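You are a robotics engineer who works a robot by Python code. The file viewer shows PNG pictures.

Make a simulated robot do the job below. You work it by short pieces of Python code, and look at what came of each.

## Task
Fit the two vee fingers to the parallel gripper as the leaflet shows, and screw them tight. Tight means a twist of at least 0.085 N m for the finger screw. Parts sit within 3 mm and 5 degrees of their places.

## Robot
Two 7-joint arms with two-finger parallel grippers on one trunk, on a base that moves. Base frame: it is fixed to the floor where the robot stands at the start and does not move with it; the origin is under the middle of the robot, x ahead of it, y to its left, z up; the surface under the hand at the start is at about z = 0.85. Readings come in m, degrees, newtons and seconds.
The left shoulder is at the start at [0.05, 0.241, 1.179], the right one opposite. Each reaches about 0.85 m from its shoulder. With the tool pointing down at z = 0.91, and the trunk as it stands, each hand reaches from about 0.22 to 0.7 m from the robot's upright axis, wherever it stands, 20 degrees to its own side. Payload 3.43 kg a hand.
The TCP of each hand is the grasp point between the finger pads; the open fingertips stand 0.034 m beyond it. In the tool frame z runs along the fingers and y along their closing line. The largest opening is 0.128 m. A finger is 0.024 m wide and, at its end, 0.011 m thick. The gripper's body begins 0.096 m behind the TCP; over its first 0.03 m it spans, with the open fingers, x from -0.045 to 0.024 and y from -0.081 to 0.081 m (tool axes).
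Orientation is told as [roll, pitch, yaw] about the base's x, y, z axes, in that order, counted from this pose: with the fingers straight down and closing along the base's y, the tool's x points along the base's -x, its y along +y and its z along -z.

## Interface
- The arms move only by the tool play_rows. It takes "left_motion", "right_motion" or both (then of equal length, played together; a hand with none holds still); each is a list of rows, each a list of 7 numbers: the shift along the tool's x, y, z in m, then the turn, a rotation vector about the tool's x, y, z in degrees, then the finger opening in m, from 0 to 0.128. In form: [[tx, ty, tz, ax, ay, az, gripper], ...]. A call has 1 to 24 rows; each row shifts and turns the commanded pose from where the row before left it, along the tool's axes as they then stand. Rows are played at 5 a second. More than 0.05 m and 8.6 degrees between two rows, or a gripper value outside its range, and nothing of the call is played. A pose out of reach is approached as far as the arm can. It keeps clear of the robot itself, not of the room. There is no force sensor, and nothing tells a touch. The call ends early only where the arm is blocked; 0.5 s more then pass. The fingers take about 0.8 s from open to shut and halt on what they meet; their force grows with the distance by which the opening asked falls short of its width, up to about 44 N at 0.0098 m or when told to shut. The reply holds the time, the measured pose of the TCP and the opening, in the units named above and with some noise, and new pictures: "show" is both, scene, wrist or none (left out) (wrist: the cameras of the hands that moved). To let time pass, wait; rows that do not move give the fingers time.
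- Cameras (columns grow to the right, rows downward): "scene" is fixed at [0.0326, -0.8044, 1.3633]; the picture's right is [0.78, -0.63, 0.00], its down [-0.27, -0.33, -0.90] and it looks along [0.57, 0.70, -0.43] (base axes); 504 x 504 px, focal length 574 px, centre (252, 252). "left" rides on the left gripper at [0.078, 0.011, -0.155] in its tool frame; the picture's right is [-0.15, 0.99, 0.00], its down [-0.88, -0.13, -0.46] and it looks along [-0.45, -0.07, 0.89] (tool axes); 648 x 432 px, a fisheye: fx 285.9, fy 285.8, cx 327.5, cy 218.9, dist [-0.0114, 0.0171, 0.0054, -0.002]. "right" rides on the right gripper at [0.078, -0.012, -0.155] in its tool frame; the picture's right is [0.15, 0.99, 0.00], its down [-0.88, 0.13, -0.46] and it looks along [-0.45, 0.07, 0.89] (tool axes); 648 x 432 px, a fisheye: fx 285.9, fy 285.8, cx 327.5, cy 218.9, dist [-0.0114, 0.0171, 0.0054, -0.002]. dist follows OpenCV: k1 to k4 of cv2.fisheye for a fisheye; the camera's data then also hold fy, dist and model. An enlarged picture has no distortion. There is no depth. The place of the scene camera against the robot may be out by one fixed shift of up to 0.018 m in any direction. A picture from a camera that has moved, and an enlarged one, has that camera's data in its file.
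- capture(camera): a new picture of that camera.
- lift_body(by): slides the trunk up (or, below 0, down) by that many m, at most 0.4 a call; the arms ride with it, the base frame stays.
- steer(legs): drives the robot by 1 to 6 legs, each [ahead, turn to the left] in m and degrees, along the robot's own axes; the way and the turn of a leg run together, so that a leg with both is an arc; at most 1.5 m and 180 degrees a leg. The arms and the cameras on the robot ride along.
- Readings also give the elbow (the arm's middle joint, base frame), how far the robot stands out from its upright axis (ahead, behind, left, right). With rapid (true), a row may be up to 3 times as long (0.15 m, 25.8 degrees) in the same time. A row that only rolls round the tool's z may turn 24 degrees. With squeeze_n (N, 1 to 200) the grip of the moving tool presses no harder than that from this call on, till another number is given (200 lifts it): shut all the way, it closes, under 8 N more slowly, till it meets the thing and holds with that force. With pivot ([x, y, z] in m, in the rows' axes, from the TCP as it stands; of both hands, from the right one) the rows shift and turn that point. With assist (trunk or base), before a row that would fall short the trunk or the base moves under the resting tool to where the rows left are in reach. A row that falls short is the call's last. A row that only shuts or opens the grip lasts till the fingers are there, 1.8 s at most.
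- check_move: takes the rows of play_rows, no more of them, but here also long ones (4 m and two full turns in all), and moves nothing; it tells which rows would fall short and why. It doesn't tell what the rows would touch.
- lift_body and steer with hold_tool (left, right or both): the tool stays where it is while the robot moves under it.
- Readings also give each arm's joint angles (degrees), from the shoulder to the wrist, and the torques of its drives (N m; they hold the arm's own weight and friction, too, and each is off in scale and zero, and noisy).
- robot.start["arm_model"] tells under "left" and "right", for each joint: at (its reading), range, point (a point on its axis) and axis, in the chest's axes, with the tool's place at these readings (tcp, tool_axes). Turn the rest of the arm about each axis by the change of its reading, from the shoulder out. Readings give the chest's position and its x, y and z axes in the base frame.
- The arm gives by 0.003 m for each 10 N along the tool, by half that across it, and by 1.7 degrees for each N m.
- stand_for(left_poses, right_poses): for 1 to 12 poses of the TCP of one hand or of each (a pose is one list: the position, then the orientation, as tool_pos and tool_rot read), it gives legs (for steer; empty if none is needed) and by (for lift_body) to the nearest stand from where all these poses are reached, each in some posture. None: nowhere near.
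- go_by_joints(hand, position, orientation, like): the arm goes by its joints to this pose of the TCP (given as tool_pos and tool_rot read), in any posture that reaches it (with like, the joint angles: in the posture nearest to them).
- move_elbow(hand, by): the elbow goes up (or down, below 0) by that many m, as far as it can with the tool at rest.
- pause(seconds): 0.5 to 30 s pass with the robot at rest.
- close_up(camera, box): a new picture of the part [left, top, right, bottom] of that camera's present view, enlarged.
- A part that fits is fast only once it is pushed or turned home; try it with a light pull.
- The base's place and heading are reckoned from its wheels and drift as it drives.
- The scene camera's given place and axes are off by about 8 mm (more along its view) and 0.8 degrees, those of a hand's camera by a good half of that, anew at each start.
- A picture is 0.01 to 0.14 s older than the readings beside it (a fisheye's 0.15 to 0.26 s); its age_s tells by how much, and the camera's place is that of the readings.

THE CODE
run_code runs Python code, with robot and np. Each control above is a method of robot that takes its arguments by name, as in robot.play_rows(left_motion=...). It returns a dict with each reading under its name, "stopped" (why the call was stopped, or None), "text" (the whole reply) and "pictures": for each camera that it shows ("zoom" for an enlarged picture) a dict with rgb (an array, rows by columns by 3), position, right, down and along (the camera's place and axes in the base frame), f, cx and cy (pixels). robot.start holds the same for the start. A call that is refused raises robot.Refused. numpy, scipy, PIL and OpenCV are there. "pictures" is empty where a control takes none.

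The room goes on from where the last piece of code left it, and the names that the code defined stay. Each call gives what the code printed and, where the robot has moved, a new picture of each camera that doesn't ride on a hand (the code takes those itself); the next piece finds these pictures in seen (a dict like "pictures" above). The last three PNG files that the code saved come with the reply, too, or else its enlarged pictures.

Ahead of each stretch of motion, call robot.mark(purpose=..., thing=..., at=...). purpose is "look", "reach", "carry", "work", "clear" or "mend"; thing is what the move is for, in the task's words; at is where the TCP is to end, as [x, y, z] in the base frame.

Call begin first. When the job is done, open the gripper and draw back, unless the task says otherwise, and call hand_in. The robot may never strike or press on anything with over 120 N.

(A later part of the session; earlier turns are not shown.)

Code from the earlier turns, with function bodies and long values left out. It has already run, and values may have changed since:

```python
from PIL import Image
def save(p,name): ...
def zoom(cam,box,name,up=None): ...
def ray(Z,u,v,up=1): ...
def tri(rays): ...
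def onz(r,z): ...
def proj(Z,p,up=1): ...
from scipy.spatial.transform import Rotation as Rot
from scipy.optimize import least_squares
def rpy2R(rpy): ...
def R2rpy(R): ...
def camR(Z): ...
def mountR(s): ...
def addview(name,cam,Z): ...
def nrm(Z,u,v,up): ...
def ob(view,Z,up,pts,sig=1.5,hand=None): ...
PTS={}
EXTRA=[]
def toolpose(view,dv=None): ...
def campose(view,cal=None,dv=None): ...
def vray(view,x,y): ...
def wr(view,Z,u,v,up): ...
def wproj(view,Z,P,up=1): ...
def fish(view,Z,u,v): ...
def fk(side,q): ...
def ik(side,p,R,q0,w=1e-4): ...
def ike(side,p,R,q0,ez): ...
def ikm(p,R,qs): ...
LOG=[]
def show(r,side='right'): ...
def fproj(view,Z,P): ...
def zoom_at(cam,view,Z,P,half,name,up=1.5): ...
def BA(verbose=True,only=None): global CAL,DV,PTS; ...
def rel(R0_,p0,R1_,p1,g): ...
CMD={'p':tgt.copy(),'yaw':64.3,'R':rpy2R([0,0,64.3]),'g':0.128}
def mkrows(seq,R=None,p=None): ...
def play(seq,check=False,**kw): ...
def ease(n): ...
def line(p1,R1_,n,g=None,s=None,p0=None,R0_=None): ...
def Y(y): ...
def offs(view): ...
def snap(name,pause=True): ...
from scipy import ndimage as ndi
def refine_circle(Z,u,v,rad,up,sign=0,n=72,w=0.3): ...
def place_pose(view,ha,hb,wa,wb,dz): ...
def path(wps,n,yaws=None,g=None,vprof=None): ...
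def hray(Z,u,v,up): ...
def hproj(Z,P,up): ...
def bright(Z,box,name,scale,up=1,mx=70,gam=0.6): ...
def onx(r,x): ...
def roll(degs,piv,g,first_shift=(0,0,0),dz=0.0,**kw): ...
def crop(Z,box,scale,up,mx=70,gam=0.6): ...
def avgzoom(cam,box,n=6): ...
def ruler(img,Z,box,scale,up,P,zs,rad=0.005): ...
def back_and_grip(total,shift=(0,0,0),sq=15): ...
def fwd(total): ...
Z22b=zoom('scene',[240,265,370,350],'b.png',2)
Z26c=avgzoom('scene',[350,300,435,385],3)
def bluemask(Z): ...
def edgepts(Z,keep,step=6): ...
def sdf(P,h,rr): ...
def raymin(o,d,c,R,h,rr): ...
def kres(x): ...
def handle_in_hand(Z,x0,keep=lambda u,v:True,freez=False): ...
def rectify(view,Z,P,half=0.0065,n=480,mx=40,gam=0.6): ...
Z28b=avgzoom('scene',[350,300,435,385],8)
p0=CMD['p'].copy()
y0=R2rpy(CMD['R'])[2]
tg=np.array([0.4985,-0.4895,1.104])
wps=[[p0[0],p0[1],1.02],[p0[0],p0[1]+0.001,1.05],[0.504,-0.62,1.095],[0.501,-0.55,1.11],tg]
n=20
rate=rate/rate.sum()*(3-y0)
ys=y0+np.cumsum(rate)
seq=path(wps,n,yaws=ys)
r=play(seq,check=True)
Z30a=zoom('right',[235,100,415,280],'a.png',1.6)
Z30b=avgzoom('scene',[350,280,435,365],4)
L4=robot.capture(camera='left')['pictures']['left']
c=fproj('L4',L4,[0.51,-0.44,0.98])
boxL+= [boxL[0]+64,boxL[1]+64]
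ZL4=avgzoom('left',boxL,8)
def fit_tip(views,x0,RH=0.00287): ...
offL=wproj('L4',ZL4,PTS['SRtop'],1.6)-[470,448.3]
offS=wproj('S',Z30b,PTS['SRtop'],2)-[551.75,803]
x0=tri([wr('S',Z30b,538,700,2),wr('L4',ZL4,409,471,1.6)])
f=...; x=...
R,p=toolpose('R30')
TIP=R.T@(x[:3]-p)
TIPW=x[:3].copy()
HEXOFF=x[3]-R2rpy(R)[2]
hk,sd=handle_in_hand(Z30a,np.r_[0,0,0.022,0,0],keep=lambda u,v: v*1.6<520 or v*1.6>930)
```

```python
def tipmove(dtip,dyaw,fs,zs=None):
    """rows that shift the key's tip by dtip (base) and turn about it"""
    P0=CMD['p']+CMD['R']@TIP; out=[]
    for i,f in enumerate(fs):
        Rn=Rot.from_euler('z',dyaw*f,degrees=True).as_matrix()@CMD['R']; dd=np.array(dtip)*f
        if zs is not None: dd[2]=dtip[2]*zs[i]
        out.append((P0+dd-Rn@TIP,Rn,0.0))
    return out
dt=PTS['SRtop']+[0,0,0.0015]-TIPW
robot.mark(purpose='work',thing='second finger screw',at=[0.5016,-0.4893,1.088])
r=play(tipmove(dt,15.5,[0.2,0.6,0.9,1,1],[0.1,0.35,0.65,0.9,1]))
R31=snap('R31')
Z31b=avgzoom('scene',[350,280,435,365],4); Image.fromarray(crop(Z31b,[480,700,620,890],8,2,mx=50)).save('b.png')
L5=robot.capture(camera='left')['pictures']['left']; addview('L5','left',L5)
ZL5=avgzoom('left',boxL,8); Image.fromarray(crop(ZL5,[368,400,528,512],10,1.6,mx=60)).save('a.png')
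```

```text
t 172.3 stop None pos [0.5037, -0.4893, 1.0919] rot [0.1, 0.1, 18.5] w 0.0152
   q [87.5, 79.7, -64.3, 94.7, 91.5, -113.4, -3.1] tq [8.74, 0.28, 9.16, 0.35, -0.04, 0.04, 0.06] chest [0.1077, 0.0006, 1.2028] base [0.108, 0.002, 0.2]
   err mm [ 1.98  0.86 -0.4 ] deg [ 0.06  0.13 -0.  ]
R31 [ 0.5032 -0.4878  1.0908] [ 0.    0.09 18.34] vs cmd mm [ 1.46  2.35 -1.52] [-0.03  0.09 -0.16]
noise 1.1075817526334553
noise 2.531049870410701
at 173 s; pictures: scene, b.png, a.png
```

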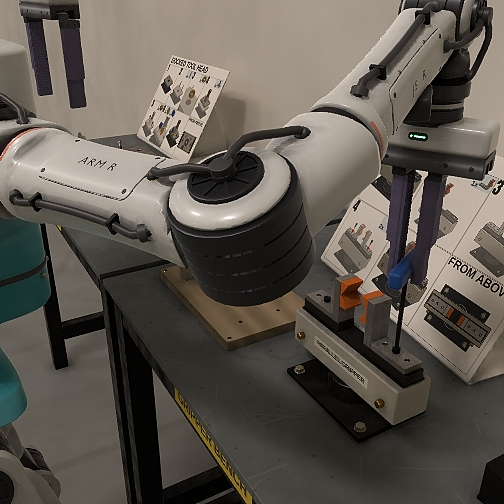

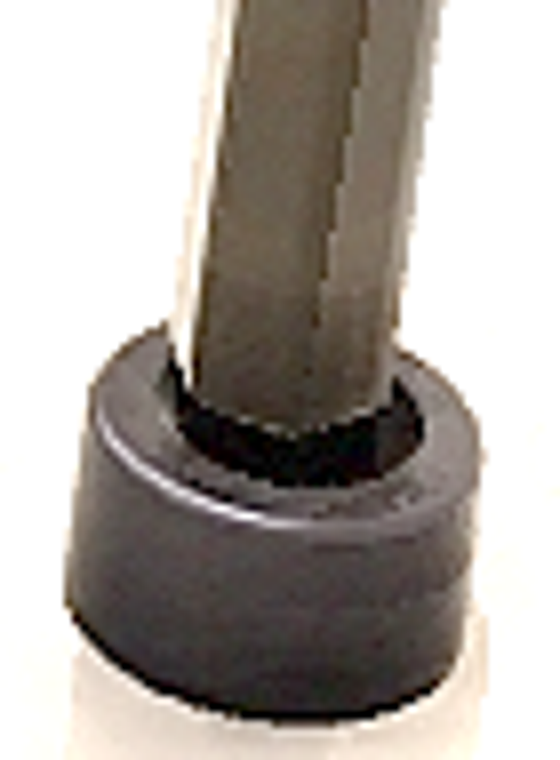

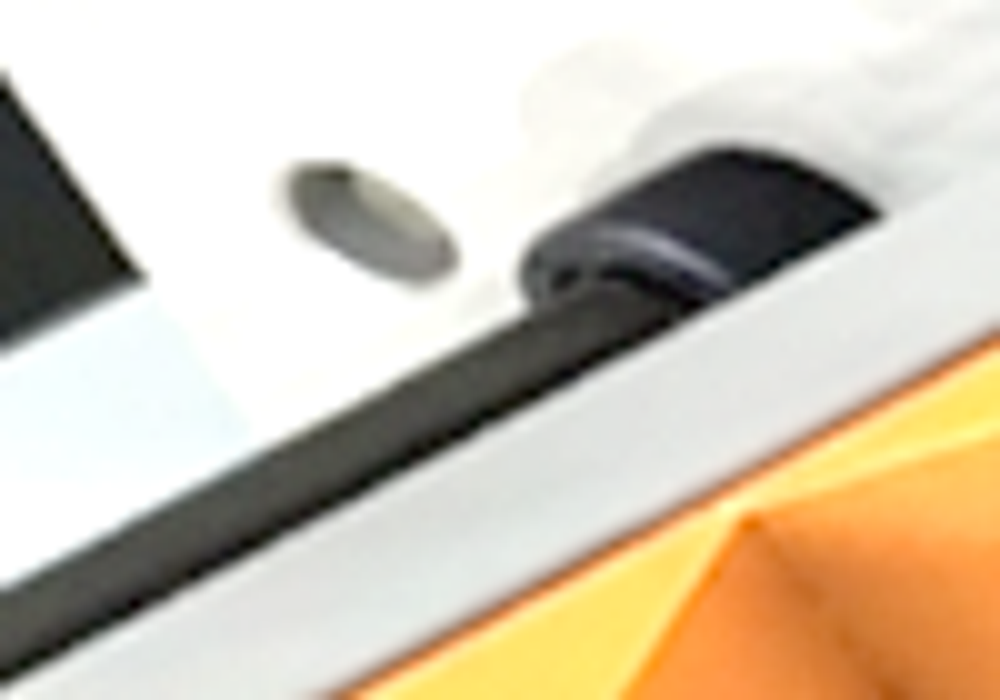

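```python
x,f=fit_tip([('S',Z31b,2,offS,[(523,787.5),(528,799),(554.25,809),(577.75,800)]),('L4',ZL4,1.6,offL,[(464,444.8),(473.6,448.3)])],PTS['SRtop']+[0,0,0.001]); print(x,f,(x[:3]-PTS['SRtop'])*1000)
```

```text
[ 0.5018 -0.4888  0.9636 48.9254] [-0.5875 -4.0764 -0.1962  1.1582  1.5239  0.1907  0.4802  1.3883 -1.1827 -2.9707  1.7621 -1.5718] [0.2363 0.4951 0.8972]
at 173 s; pictures: none, as the robot has not moved
```

```python
r=play(tipmove([-0.0002,-0.0004,-0.0042],-0.5,[1,1,1,1],[0.1,0.45,0.8,1]))
R32=snap('R32')
Z32b=avgzoom('scene',[350,280,435,365],4); Image.fromarray(np.hstack([crop(Z31b,[480,700,620,890],7,2,mx=50),crop(Z32b,[480,700,620,890],7,2,mx=50)])).save('b.png')
Z32a=zoom('right',[235,100,415,280],'a.png',1.6)
hk,sd=handle_in_hand(Z32a,np.r_[0,0,0.022,0,0],keep=lambda u,v: v*1.6<520 or v*1.6>930); print(hk*[1000,1000,1000,1,1],sd)
Z32d=zoom('scene',[360,225,460,325],'c.png',2)
```

```text
t 173.9 stop None pos [0.5028, -0.4908, 1.0895] rot [0.1, 0.0, 17.8] w 0.0152
   q [87.2, 79.9, -64.3, 94.4, 91.5, -113.0, -3.0] tq [5.78, 0.39, 6.78, 0.17, -0.35, 0.11, -0.04] chest [0.1071, 0.0006, 1.2031] base [0.1079, 0.002, 0.2]
   err mm [ 1.28 -0.24  1.4 ] deg [ 0.1   0.03 -0.2 ]
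R32 [ 0.503  -0.4904  1.0898] [ 0.18 -0.1  17.8 ] vs cmd mm [1.44 0.2  1.67] [ 0.2  -0.04 -0.2 ]
noise 1.1114062985124424
[ 0.7588  0.0084 22.024   0.2669  1.1233] 0.22848082231702552
at 174 s; pictures: scene, b.png, a.png, c.png
```

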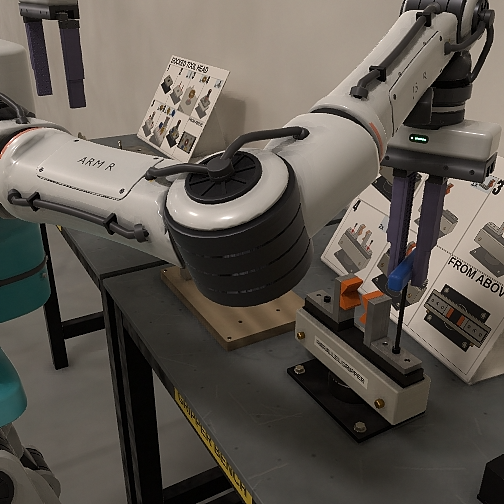

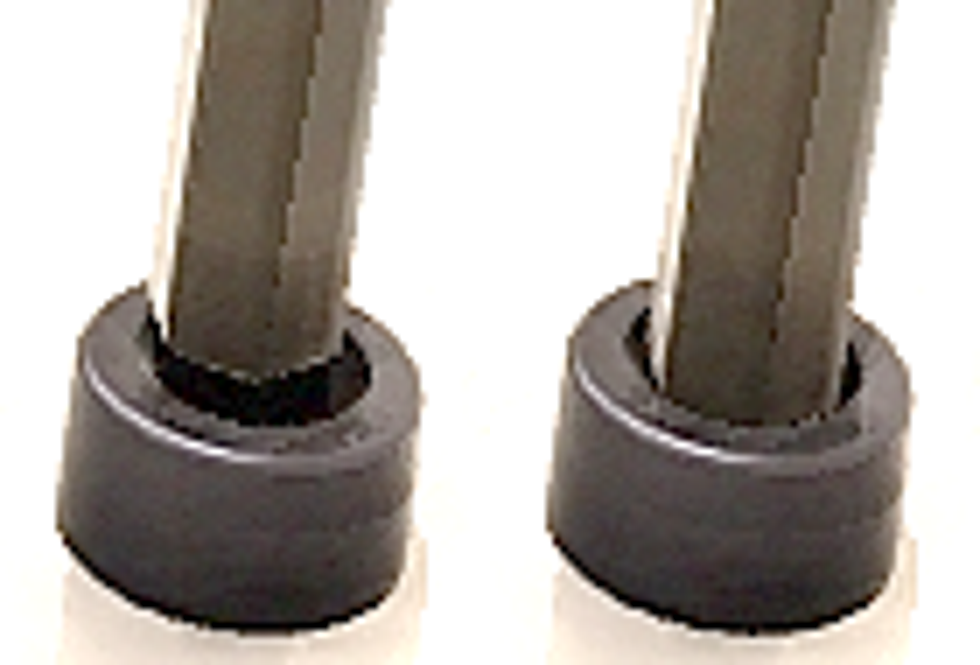

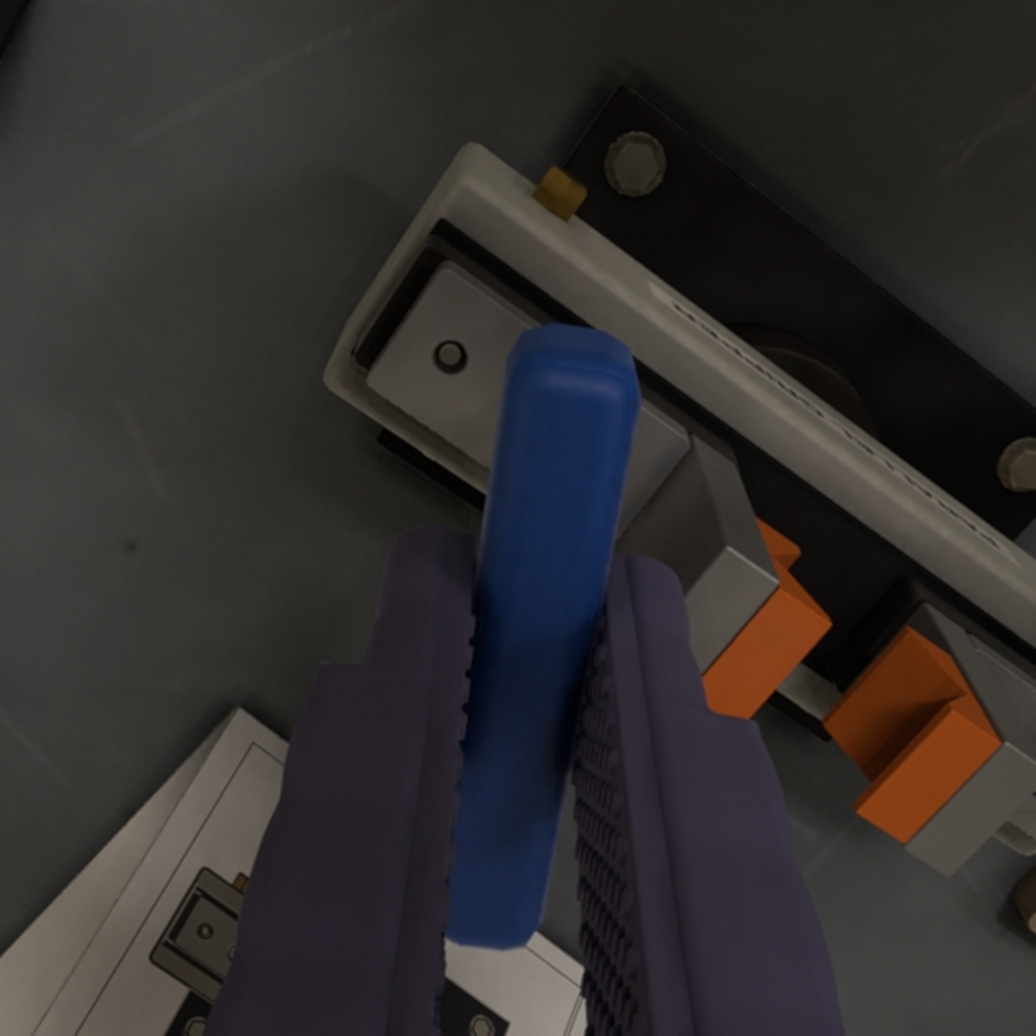

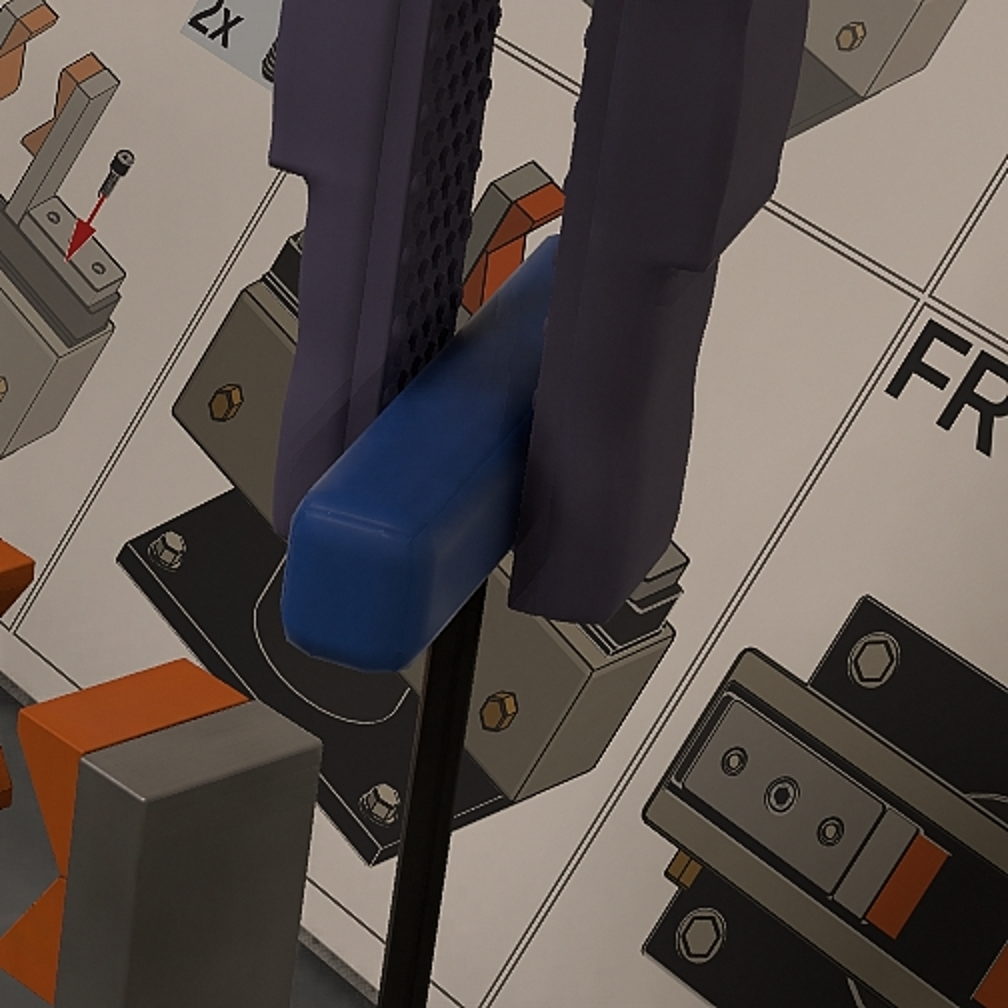

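```python
def bl(Z):
    im=Z['rgb'].astype(float); return im[...,2]-im[...,0]
a,b=bl(Z31b)[:110,150:340],bl(Z32b)[:110,150:340]
def f(s): return (ndi.shift(a,s,order=1,mode='nearest')-b)[20:-5,10:-10].ravel()
s=least_squares(f,[6.,0.],diff_step=0.05); print(s.x)
P=PTS['SRtop']+[-0.04,-0.012,0.1]; J=np.array([wproj('S',Z31b,P+dd)-wproj('S',Z31b,P) for dd in np.eye(3)*0.001]); print(J)
Image.fromarray(np.hstack([Z31b['rgb'][:,130:380],Z32b['rgb'][:,130:380]]).astype(np.uint8)).resize((1000,1008),Image.BICUBIC).save('a.png')
ZL6=avgzoom('left',boxL,8); Image.fromarray(crop(ZL6,[368,400,528,512],10,1.6,mx=60)).save('b.png')
```

```text
[0.5565 0.3551]
[[ 3.601  -1.7159]
 [-4.5129 -2.1513]
 [ 0.6188 -4.9451]]
noise 1.6406607733841505
at 174 s; pictures: a.png, b.png
```

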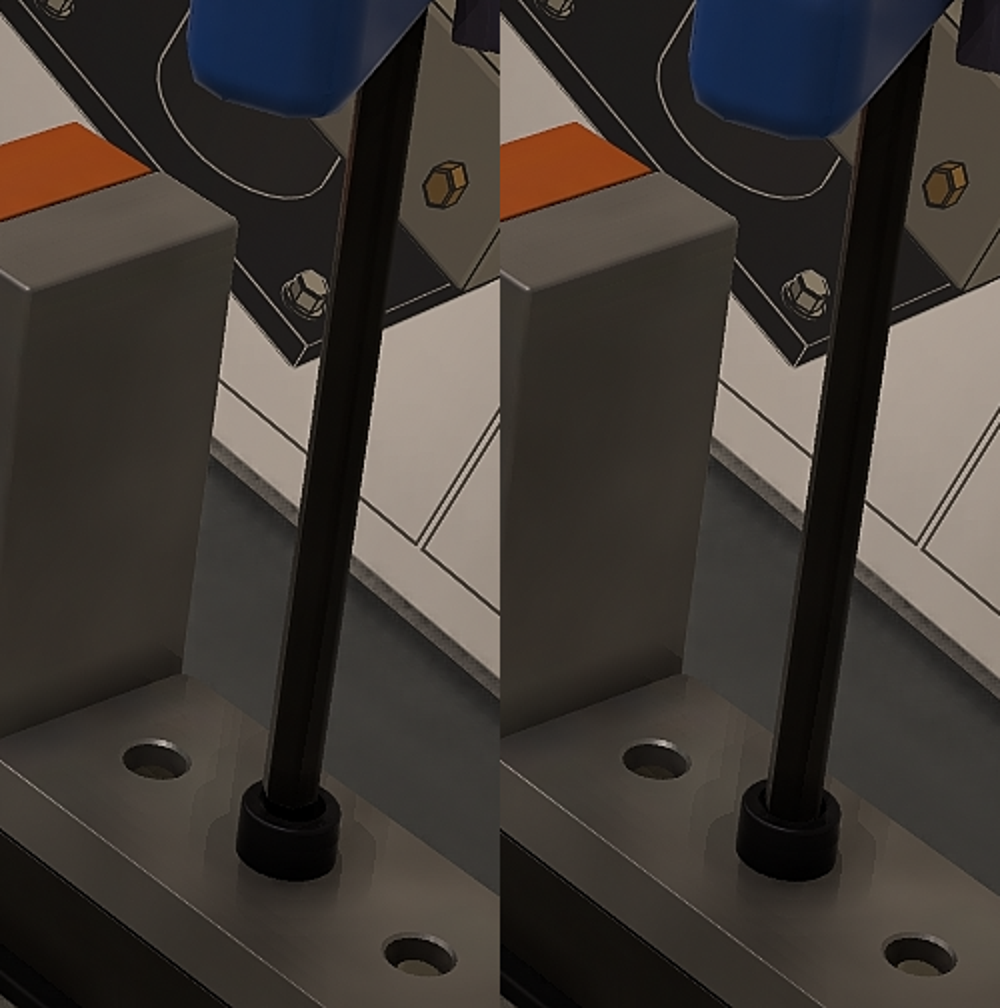

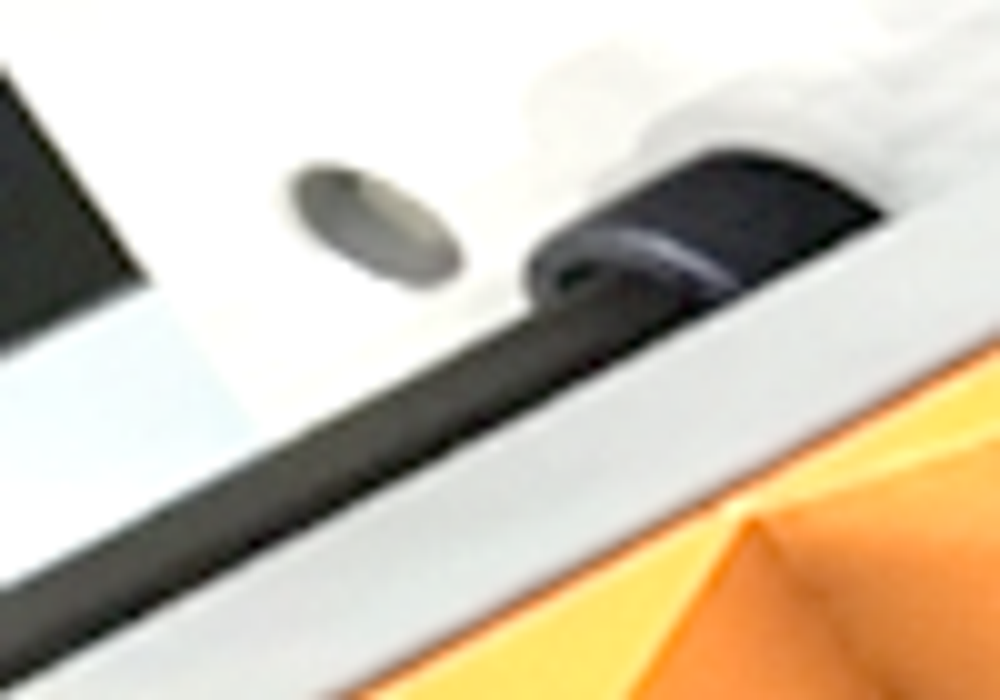

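```python
def wrench(r,r0):
    q=np.array(r['right_joint angles']); R,p,pts,axs=fk('right',q); tip=p+R@TIP
    J=np.array([np.cross(axs[i],tip-pts[i]) for i in range(7)]); dt=np.array(r['right_joint torques'])-np.array(r0['right_joint torques'])
    w=1/np.array([0.5,0.5,0.4,0.3,0.07,0.07]); F=-np.linalg.lstsq(J[:6]*w[:,None],dt[:6]*w,rcond=None)[0]
    return np.round(F,1)
r31=LOG[-2]; print('force on tip',wrench(LOG[-1],r31))
PIV=[0.0004,0,0.0]
r=roll([2,2,2],PIV,0.0); print('force on tip',wrench(r,r31))
Z33b=avgzoom('scene',[350,280,435,365],4); Image.fromarray(np.hstack([crop(Z32b,[480,700,620,890],7,2,mx=50),crop(Z33b,[480,700,620,890],7,2,mx=50)])).save('b.png')
Image.fromarray(np.hstack([Z32b['rgb'][:,130:380],Z33b['rgb'][:,130:380]]).astype(np.uint8)).resize((1000,1008),Image.BICUBIC).save('a.png')
```

```text
force on tip [-0.4  0.8  8.6]
t 175.4 stop None pos [0.5024, -0.491, 1.0895] rot [0.1, -0.1, 11.7] w 0.0152
   q [87.0, 80.1, -64.0, 94.6, 91.6, -112.9, 3.0] tq [7.1, -0.29, 7.26, 0.24, -0.26, -0.13, 0.08] chest [0.1073, 0.0003, 1.203] base [0.108, 0.002, 0.2]
   err mm [ 0.87 -0.4   1.4 ] deg [ 0.12 -0.08 -0.3 ] ["right joints allow a turn about the tool's z of: [160.0, -170.0]"]
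force on tip [0.3 0.7 5.5]
noise 1.1078637655275458
at 175 s; pictures: scene, b.png, a.png
```

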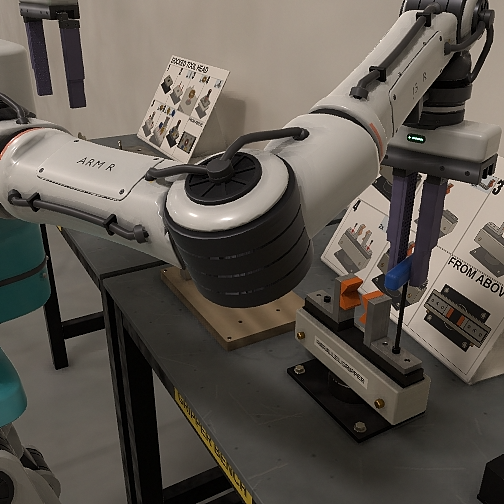

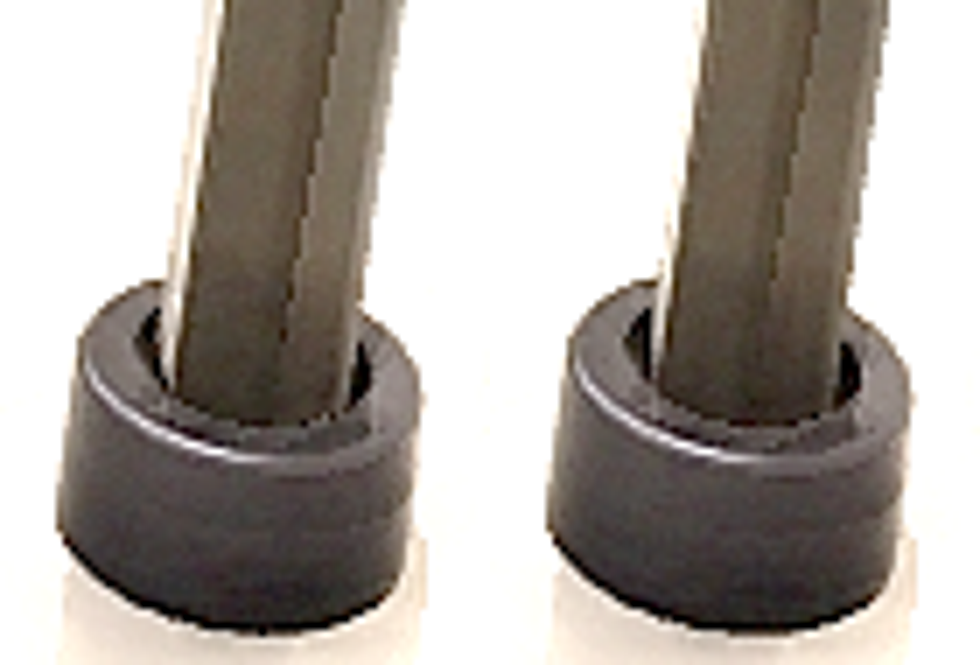

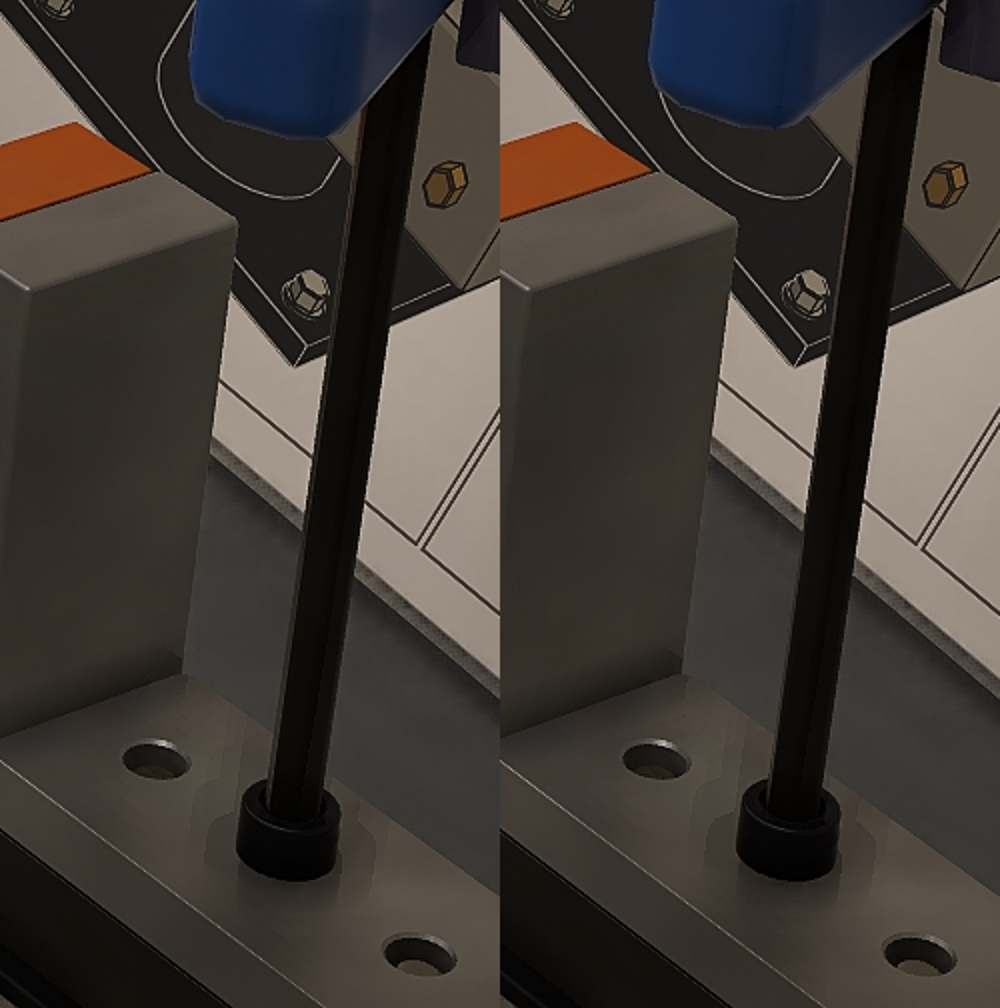

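```python
HIST=[Z32b,Z33b]
for i in range(4):
    r=roll([5,5],PIV,0.0); F=wrench(r,r31); print('force on tip',F)
    HIST.append(avgzoom('scene',[350,280,435,365],3))
    if abs(r['right_joint torques'][6])>0.2 or F[2]<2: break
Image.fromarray(np.hstack([crop(Z,[490,740,610,890],6,2,mx=50) for Z in HIST[-3:]])).save('b.png')
Image.fromarray(np.hstack([Z['rgb'][:,130:380] for Z in HIST[-2:]]).astype(np.uint8)).resize((1000,1008),Image.BICUBIC).save('a.png')
Z34a=zoom('right',[235,100,415,280],'c.png',1.6)
hk,sd=handle_in_hand(Z34a,np.r_[0,0,0.022,0,0],keep=lambda u,v: v*1.6<520 or v*1.6>930); print(hk*[1000,1000,1000,1,1],sd)
```

```text
t 176.1 stop None pos [0.5023, -0.4903, 1.0894] rot [-0.1, 0.0, 2.0] w 0.0152
   q [86.7, 80.0, -63.6, 95.0, 91.3, -113.0, 13.2] tq [7.18, 0.04, 8.02, 0.66, 0.1, 0.19, 0.06] chest [0.1072, 0.0003, 1.203] base [0.108, 0.002, 0.2]
   err mm [0.76 0.37 1.3 ] deg [-0.1 -0.  -0. ] ["right joints allow a turn about the tool's z of: [150.0, -180.0]"]
force on tip [-0.3 -0.5  4.4]
noise 1.1079807432670392
t 176.9 stop None pos [0.5016, -0.4913, 1.087] rot [-0.1, 0.0, -8.4] w 0.0152
   q [86.1, 80.0, -63.3, 94.8, 91.4, -112.8, 23.3] tq [9.3, -0.13, 9.52, 0.34, 0.06, -0.09, 0.05] chest [0.1083, 0.0004, 1.2028] base [0.108, 0.002, 0.2]
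   err mm [ 0.07 -0.56 -1.1 ] deg [-0.1   0.01 -0.4 ] ["right joints allow a turn about the tool's z of: [140.0, -190.0]"]
force on tip [ 0.4 -0.2 -1.7]
noise 1.1082661555351052
[ 0.9128 -0.0657 22.0211  0.1152  0.9856] 0.20648232337395636
at 177 s; pictures: scene, b.png, a.png, c.png
```

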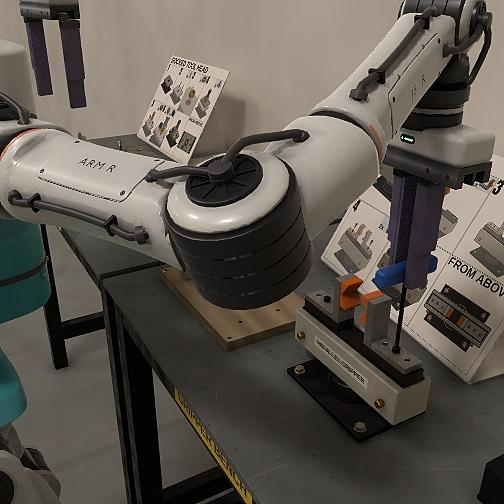

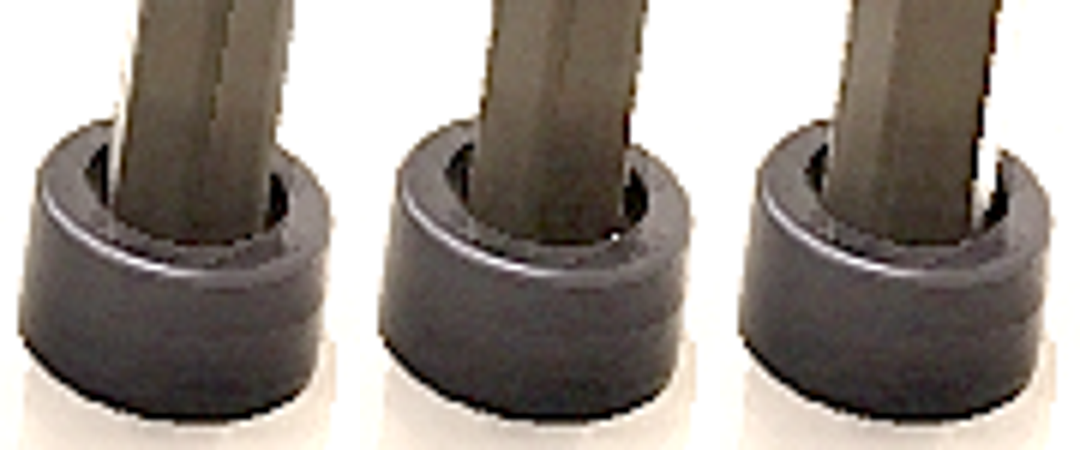

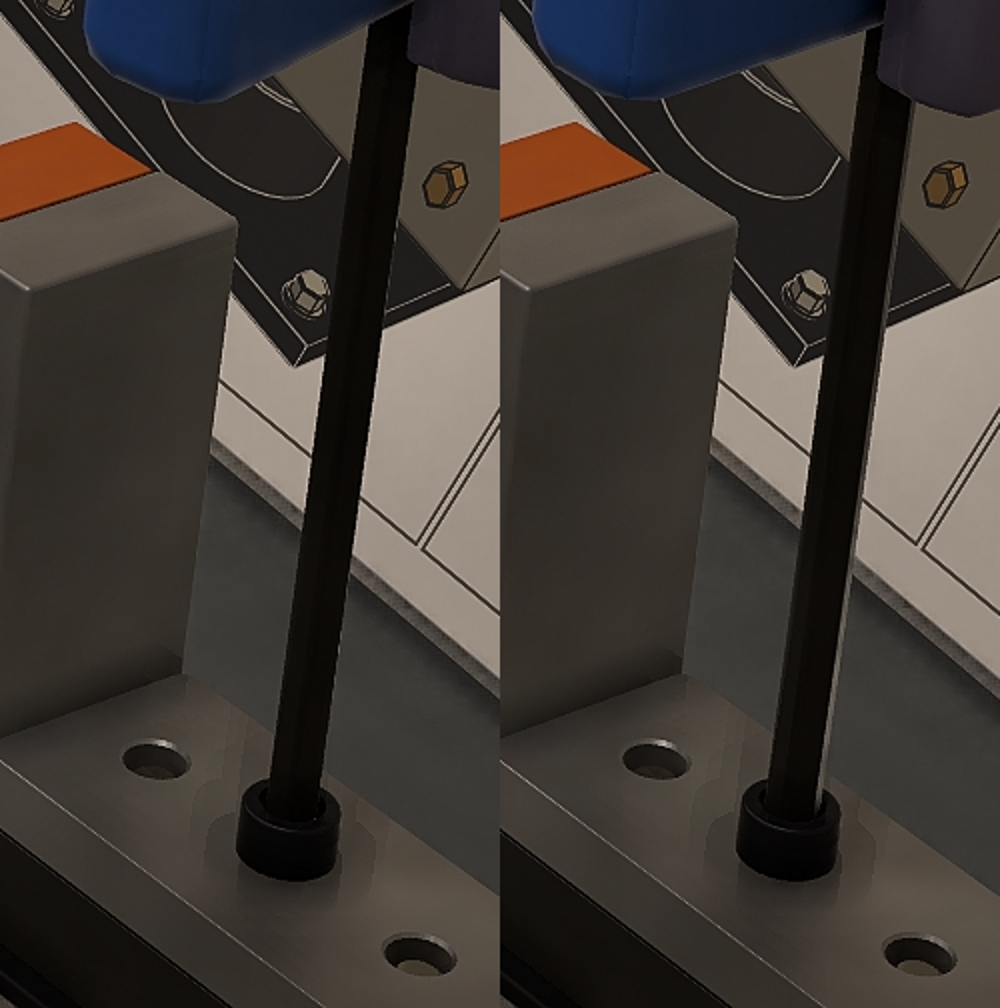

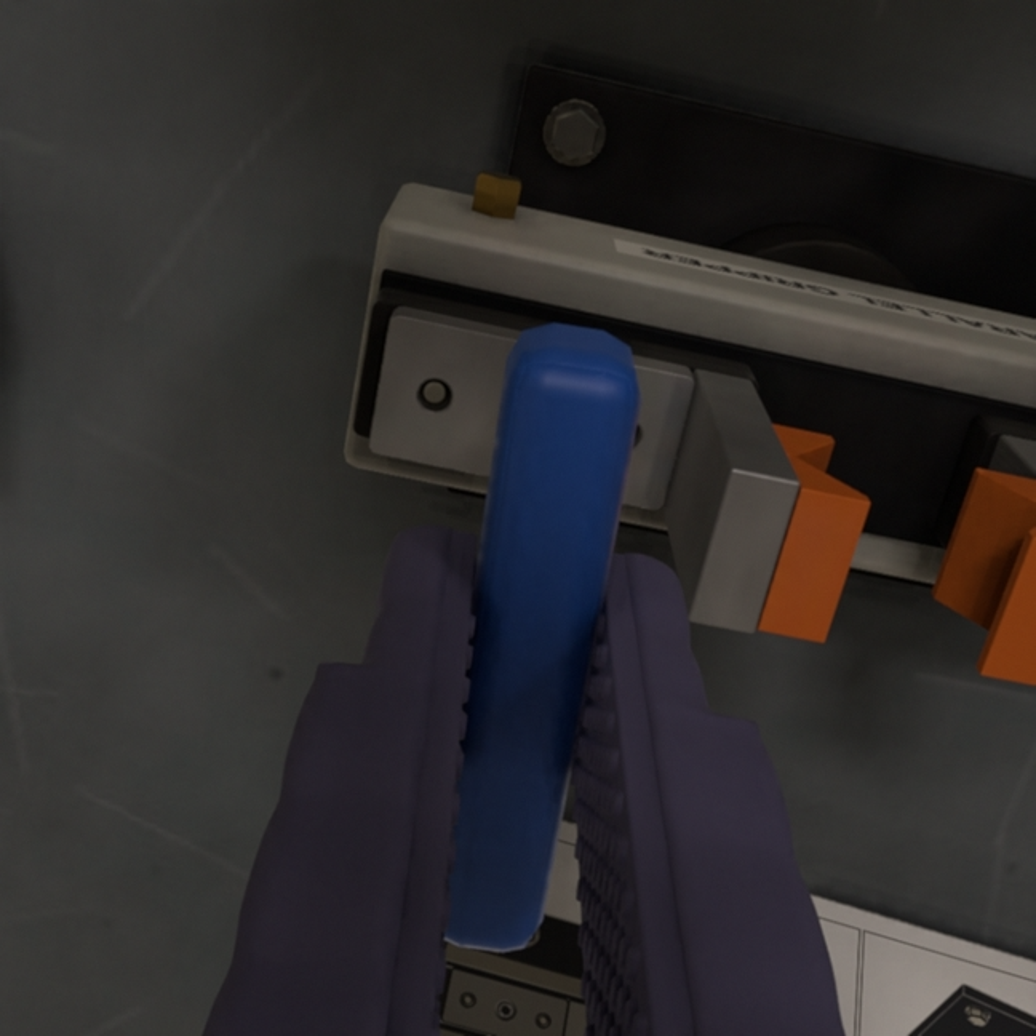

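```python
def tq7(r): return r['right_joint torques'][6]
print('baseline tq7',np.mean([tq7(x) for x in LOG]),np.std([tq7(x) for x in LOG]))
def tighten(maxdeg,step=8,lim=0.17):
    done=0
    while done<maxdeg:
        r=roll([step/2,step/2],PIV,0.0); done+=step; print('   F',wrench(r,r31),'tq7',tq7(r),'turned',done)
        if abs(tq7(r))>lim or r['stopped']: break
    return r
r=tighten(64)
Z35a=zoom('right',[235,100,415,280],'c.png',1.6)
hk,sd=handle_in_hand(Z35a,np.r_[0,0,0.022,0,0],keep=lambda u,v: v*1.6<520 or v*1.6>930); print(hk*[1000,1000,1000,1,1],sd)
HIST.append(avgzoom('scene',[350,280,435,365],3))
Image.fromarray(np.hstack([crop(Z,[490,740,610,890],8,2,mx=50) for Z in HIST[-2:]])).save('b.png')
```

```text
baseline tq7 0.04092592592592593 0.04213156283720821
t 177.6 stop None pos [0.5029, -0.4906, 1.0886] rot [0.0, 0.0, -16.2] w 0.0152
   q [85.9, 79.9, -63.0, 94.8, 91.3, -113.0, 31.2] tq [8.29, 0.03, 9.4, 0.49, -0.02, 0.01, 0.08] chest [0.1084, 0.0004, 1.2029] base [0.108, 0.002, 0.2]
   err mm [1.38 0.2  0.5 ] deg [ 0.   0.  -0.2] ["right joints allow a turn about the tool's z of: [140.0, -200.0]"]
   F [ 0.1 -0.1  0.1] tq7 0.08 turned 8
t 178.3 stop None pos [0.5032, -0.49, 1.087] rot [-0.1, 0.0, -24.1] w 0.0152
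   q [85.6, 80.0, -62.7, 94.8, 91.2, -112.9, 39.1] tq [8.29, 0.13, 9.33, 0.6, -0.01, 0.02, 0.09] chest [0.1083, 0.0005, 1.2029] base [0.108, 0.002, 0.2]
   err mm [ 1.7   0.85 -1.1 ] deg [-0.09  0.04 -0.1 ] ["right joints allow a turn about the tool's z of: [130.0, -210.0]"]
   F [ 0.1 -0.1  0.3] tq7 0.09 turned 16
t 179.0 stop None pos [0.5032, -0.49, 1.087] rot [0.0, 0.1, -32.1] w 0.0152
   q [85.3, 79.9, -62.4, 94.8, 91.2, -113.0, 47.1] tq [8.24, -0.13, 9.46, 0.38, -0.03, 0.0, 0.11] chest [0.1084, 0.0004, 1.2029] base [0.108, 0.002, 0.2]
   err mm [ 1.72  0.9  -1.1 ] deg [ 0.05  0.08 -0.1 ] ["right joints allow a turn about the tool's z of: [120.0, -220.0]"]
   F [ 0.1 -0.   0.1] tq7 0.11 turned 24
t 179.8 stop None pos [0.5035, -0.4902, 1.087] rot [-0.1, 0.2, -40.0] w 0.0152
   q [85.1, 79.8, -62.1, 94.6, 91.1, -113.3, 54.9] tq [9.2, 0.6, 10.6, 0.44, -0.22, 0.12, 0.09] chest [0.1085, 0.0003, 1.2029] base [0.108, 0.002, 0.2]
   err mm [ 2.06  0.74 -1.1 ] deg [0.05 0.22 0.  ] ["right joints allow a turn about the tool's z of: [110.0, -220.0]"]
   F [-0.4  0.5 -3. ] tq7 0.09 turned 32
t 180.6 stop None pos [0.5021, -0.4904, 1.0882] rot [0.2, 0.4, -48.5] w 0.0152
   q [84.7, 80.0, -61.7, 94.3, 91.4, -113.1, 63.0] tq [10.3, 0.16, 10.65, 0.17, -0.43, 0.02, 0.1] chest [0.1085, 0.0004, 1.2029] base [0.108, 0.002, 0.2]
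   err mm [0.7  0.58 0.1 ] deg [ 0.43  0.12 -0.5 ] ["right joints allow a turn about the tool's z of: [100.0, -230.0]"]
   F [-0.3  1.2 -4.6] tq7 0.1 turned 40
t 181.4 stop None pos [0.502, -0.4908, 1.0874] rot [0.2, 0.1, -56.3] w 0.0152
   q [84.5, 80.0, -61.4, 94.8, 91.1, -113.1, 71.1] tq [8.77, 0.03, 9.49, 0.19, -0.41, 0.08, 0.1] chest [0.1082, 0.0005, 1.2029] base [0.1079, 0.002, 0.2]
   err mm [ 0.64  0.22 -0.7 ] deg [ 0.19 -0.11 -0.3 ] ["right joints allow a turn about the tool's z of: [100.0, -240.0]"]
   F [-0.4  1.  -0.3] tq7 0.1 turned 48
t 182.2 stop None pos [0.5041, -0.4905, 1.0878] rot [-0.1, 0.4, -64.3] w 0.0152
   q [84.3, 79.7, -61.1, 94.3, 91.1, -113.5, 78.9] tq [9.32, 0.82, 10.04, 0.06, -0.39, 0.03, 0.01] chest [0.1088, 0.0005, 1.2028] base [0.108, 0.002, 0.2]
   err mm [ 2.79  0.54 -0.3 ] deg [ 0.32  0.26 -0.3 ] ["right joints allow a turn about the tool's z of: [90.0, -250.0]"]
   F [-0.2  1.1 -2.3] tq7 0.01 turned 56
t 183.1 stop None pos [0.5021, -0.4908, 1.0872] rot [0.2, 0.1, -72.3] w 0.0152
   q [83.9, 80.2, -60.8, 95.0, 91.1, -113.0, 87.1] tq [8.95, 0.1, 9.59, -0.1, -0.2, 0.06, -0.01] chest [0.1083, 0.0005, 1.2029] base [0.1079, 0.002, 0.2]
   err mm [ 0.84  0.27 -0.9 ] deg [ 0.16 -0.16 -0.3 ] ["right joints allow a turn about the tool's z of: [80.0, -260.0]"]
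   F [-0.2  0.5 -0.9] tq7 -0.01 turned 64
[ 0.4857 -0.3036 22.0312  0.0846  1.6856] 0.36529402447118603
noise 1.1055418097477538
at 183 s; pictures: scene, c.png, b.png
```

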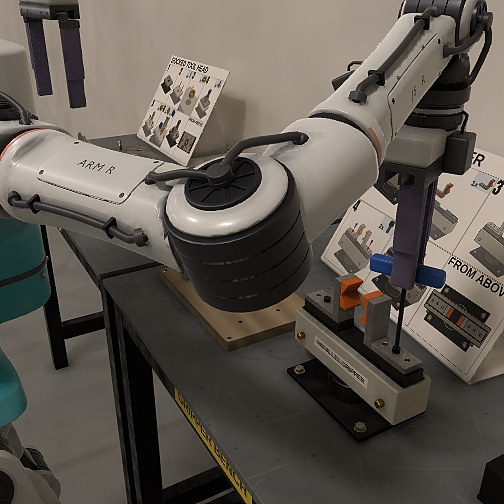

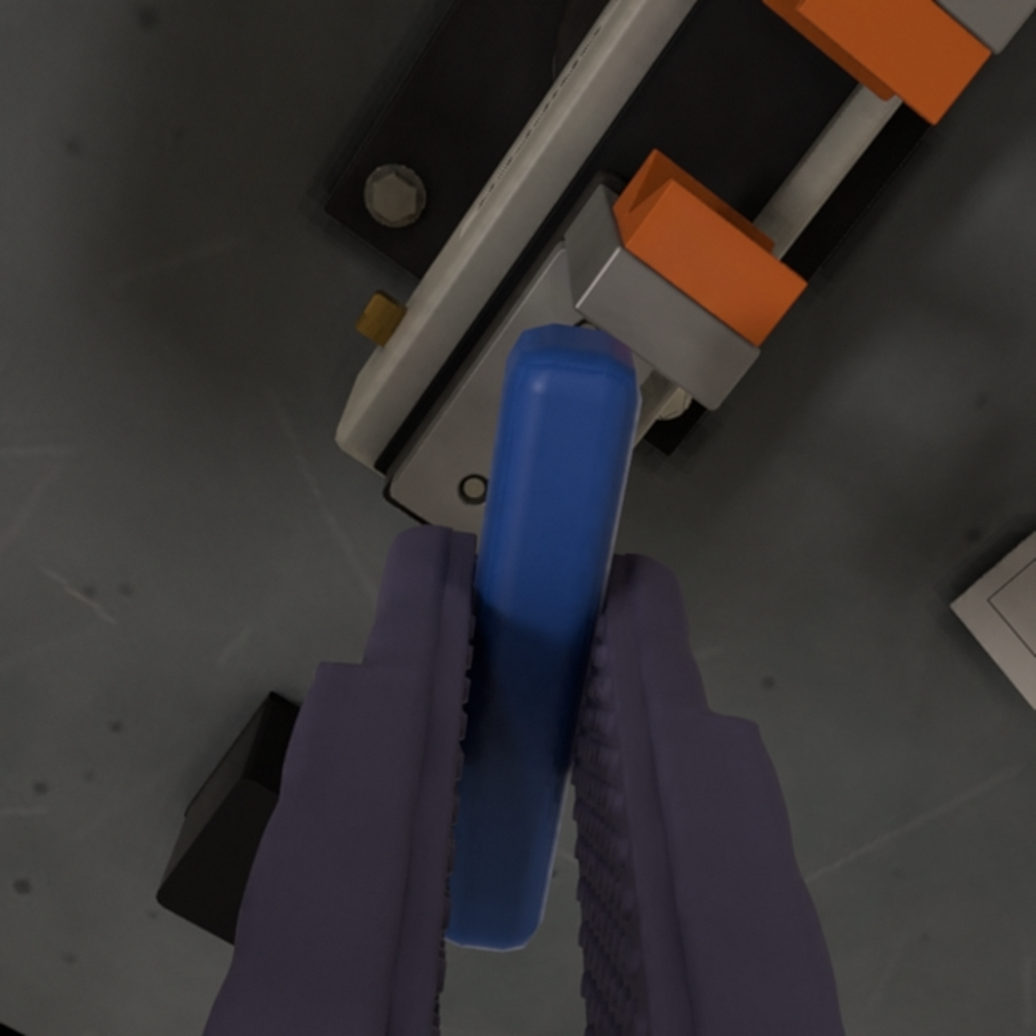

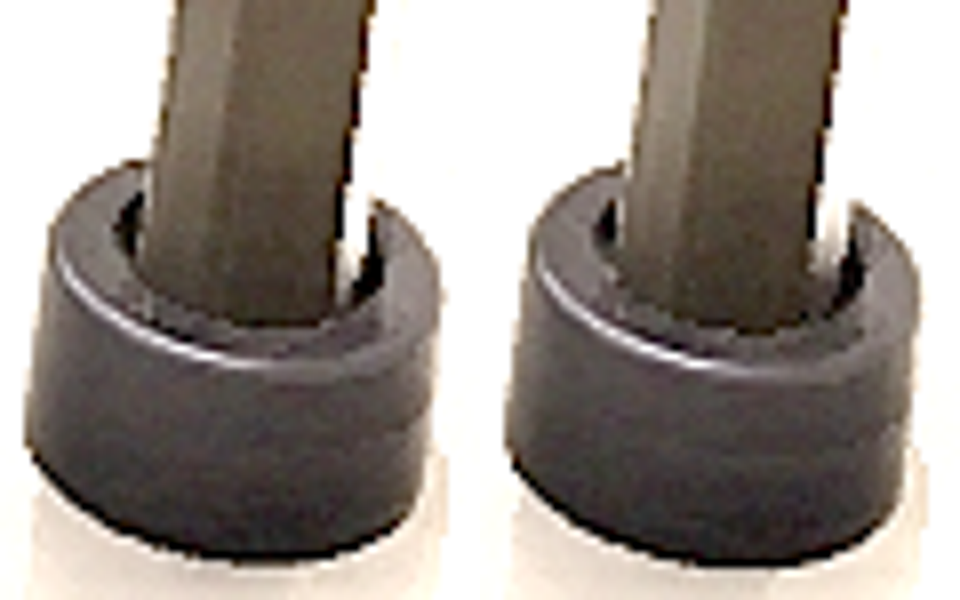

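```python
def sample(n=6):
    rs=[robot.pause(seconds=0.5) for i in range(n)]; T=np.array([x['right_joint torques'] for x in rs]); print('tq7',T[:,6],'mean',T.mean(0).round(3),'sd',T.std(0).round(3)); return T
T=sample(6)
print([tq7(x) for x in LOG])
Zh=avgzoom('scene',[350,300,435,385],6)
def headbottom(Z,cols,rows):
    g=Z['rgb'].astype(float).mean(2)[rows[0]:rows[1],cols[0]:cols[1]]; out=[]
    for c in g.T:
        lo=c[:4].mean(); hi=c[-4:].mean(); out.append(rows[0]+np.sum((hi-c)/(hi-lo)))
    return np.mean(out)
for nme,Z,off in [('28',Z28b,0),('30',Z30b,20*504/85),('31',Z31b,20*504/85)]+[('H%d'%i,Z,20*504/85) for i,Z in enumerate(HIST)]+[('now',Zh,0)]:
    r0=int(round(314+off)); print(nme,round((headbottom(Z,(268,286),(r0,r0+16))-off)/4.03,3))
print('26',headbottom(Z26c,(268,286),(310,326))/4.03)
```

```text
tq7 [0.03 0.07 0.06 0.07 0.06 0.04] mean [ 8.828  0.378  9.442  0.318 -0.247  0.165  0.055] sd [0.088 0.249 0.077 0.103 0.024 0.019 0.015]
[0.08, 0.04, -0.01, 0.06, -0.01, 0.03, -0.01, 0.11, -0.01, 0.06, -0.01, 0.11, 0.1, 0.05, 0.13, 0.05, 0.06, 0.09, 0.09, 0.03, 0.0, 0.09, 0.06, 0.08, 0.02, 0.0, 0.05, 0.01, 0.03, 0.08, 0.08, 0.0, -0.01, 0.02, 0.09, 0.08, 0.09, -0.04, 0.0, 0.05, 0.01, 0.01, 0.04, -0.02, 0.06, 0.0, 0.07, -0.03, 0.04, 0.06, -0.04, 0.08, 0.06, 0.05, 0.08, 0.09, 0.11, 0.09, 0.1, 0.1, 0.01, -0.01]
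noise 1.1066158002744972
28 80.03
30 80.069
31 80.068
H0 80.071
H1 80.075
H2 80.069
H3 80.071
H4 80.147
now 80.088
26 79.44137877112777
at 186 s; pictures: scene, 415_zoom.png, 416_zoom.png, 417_zoom.png
```

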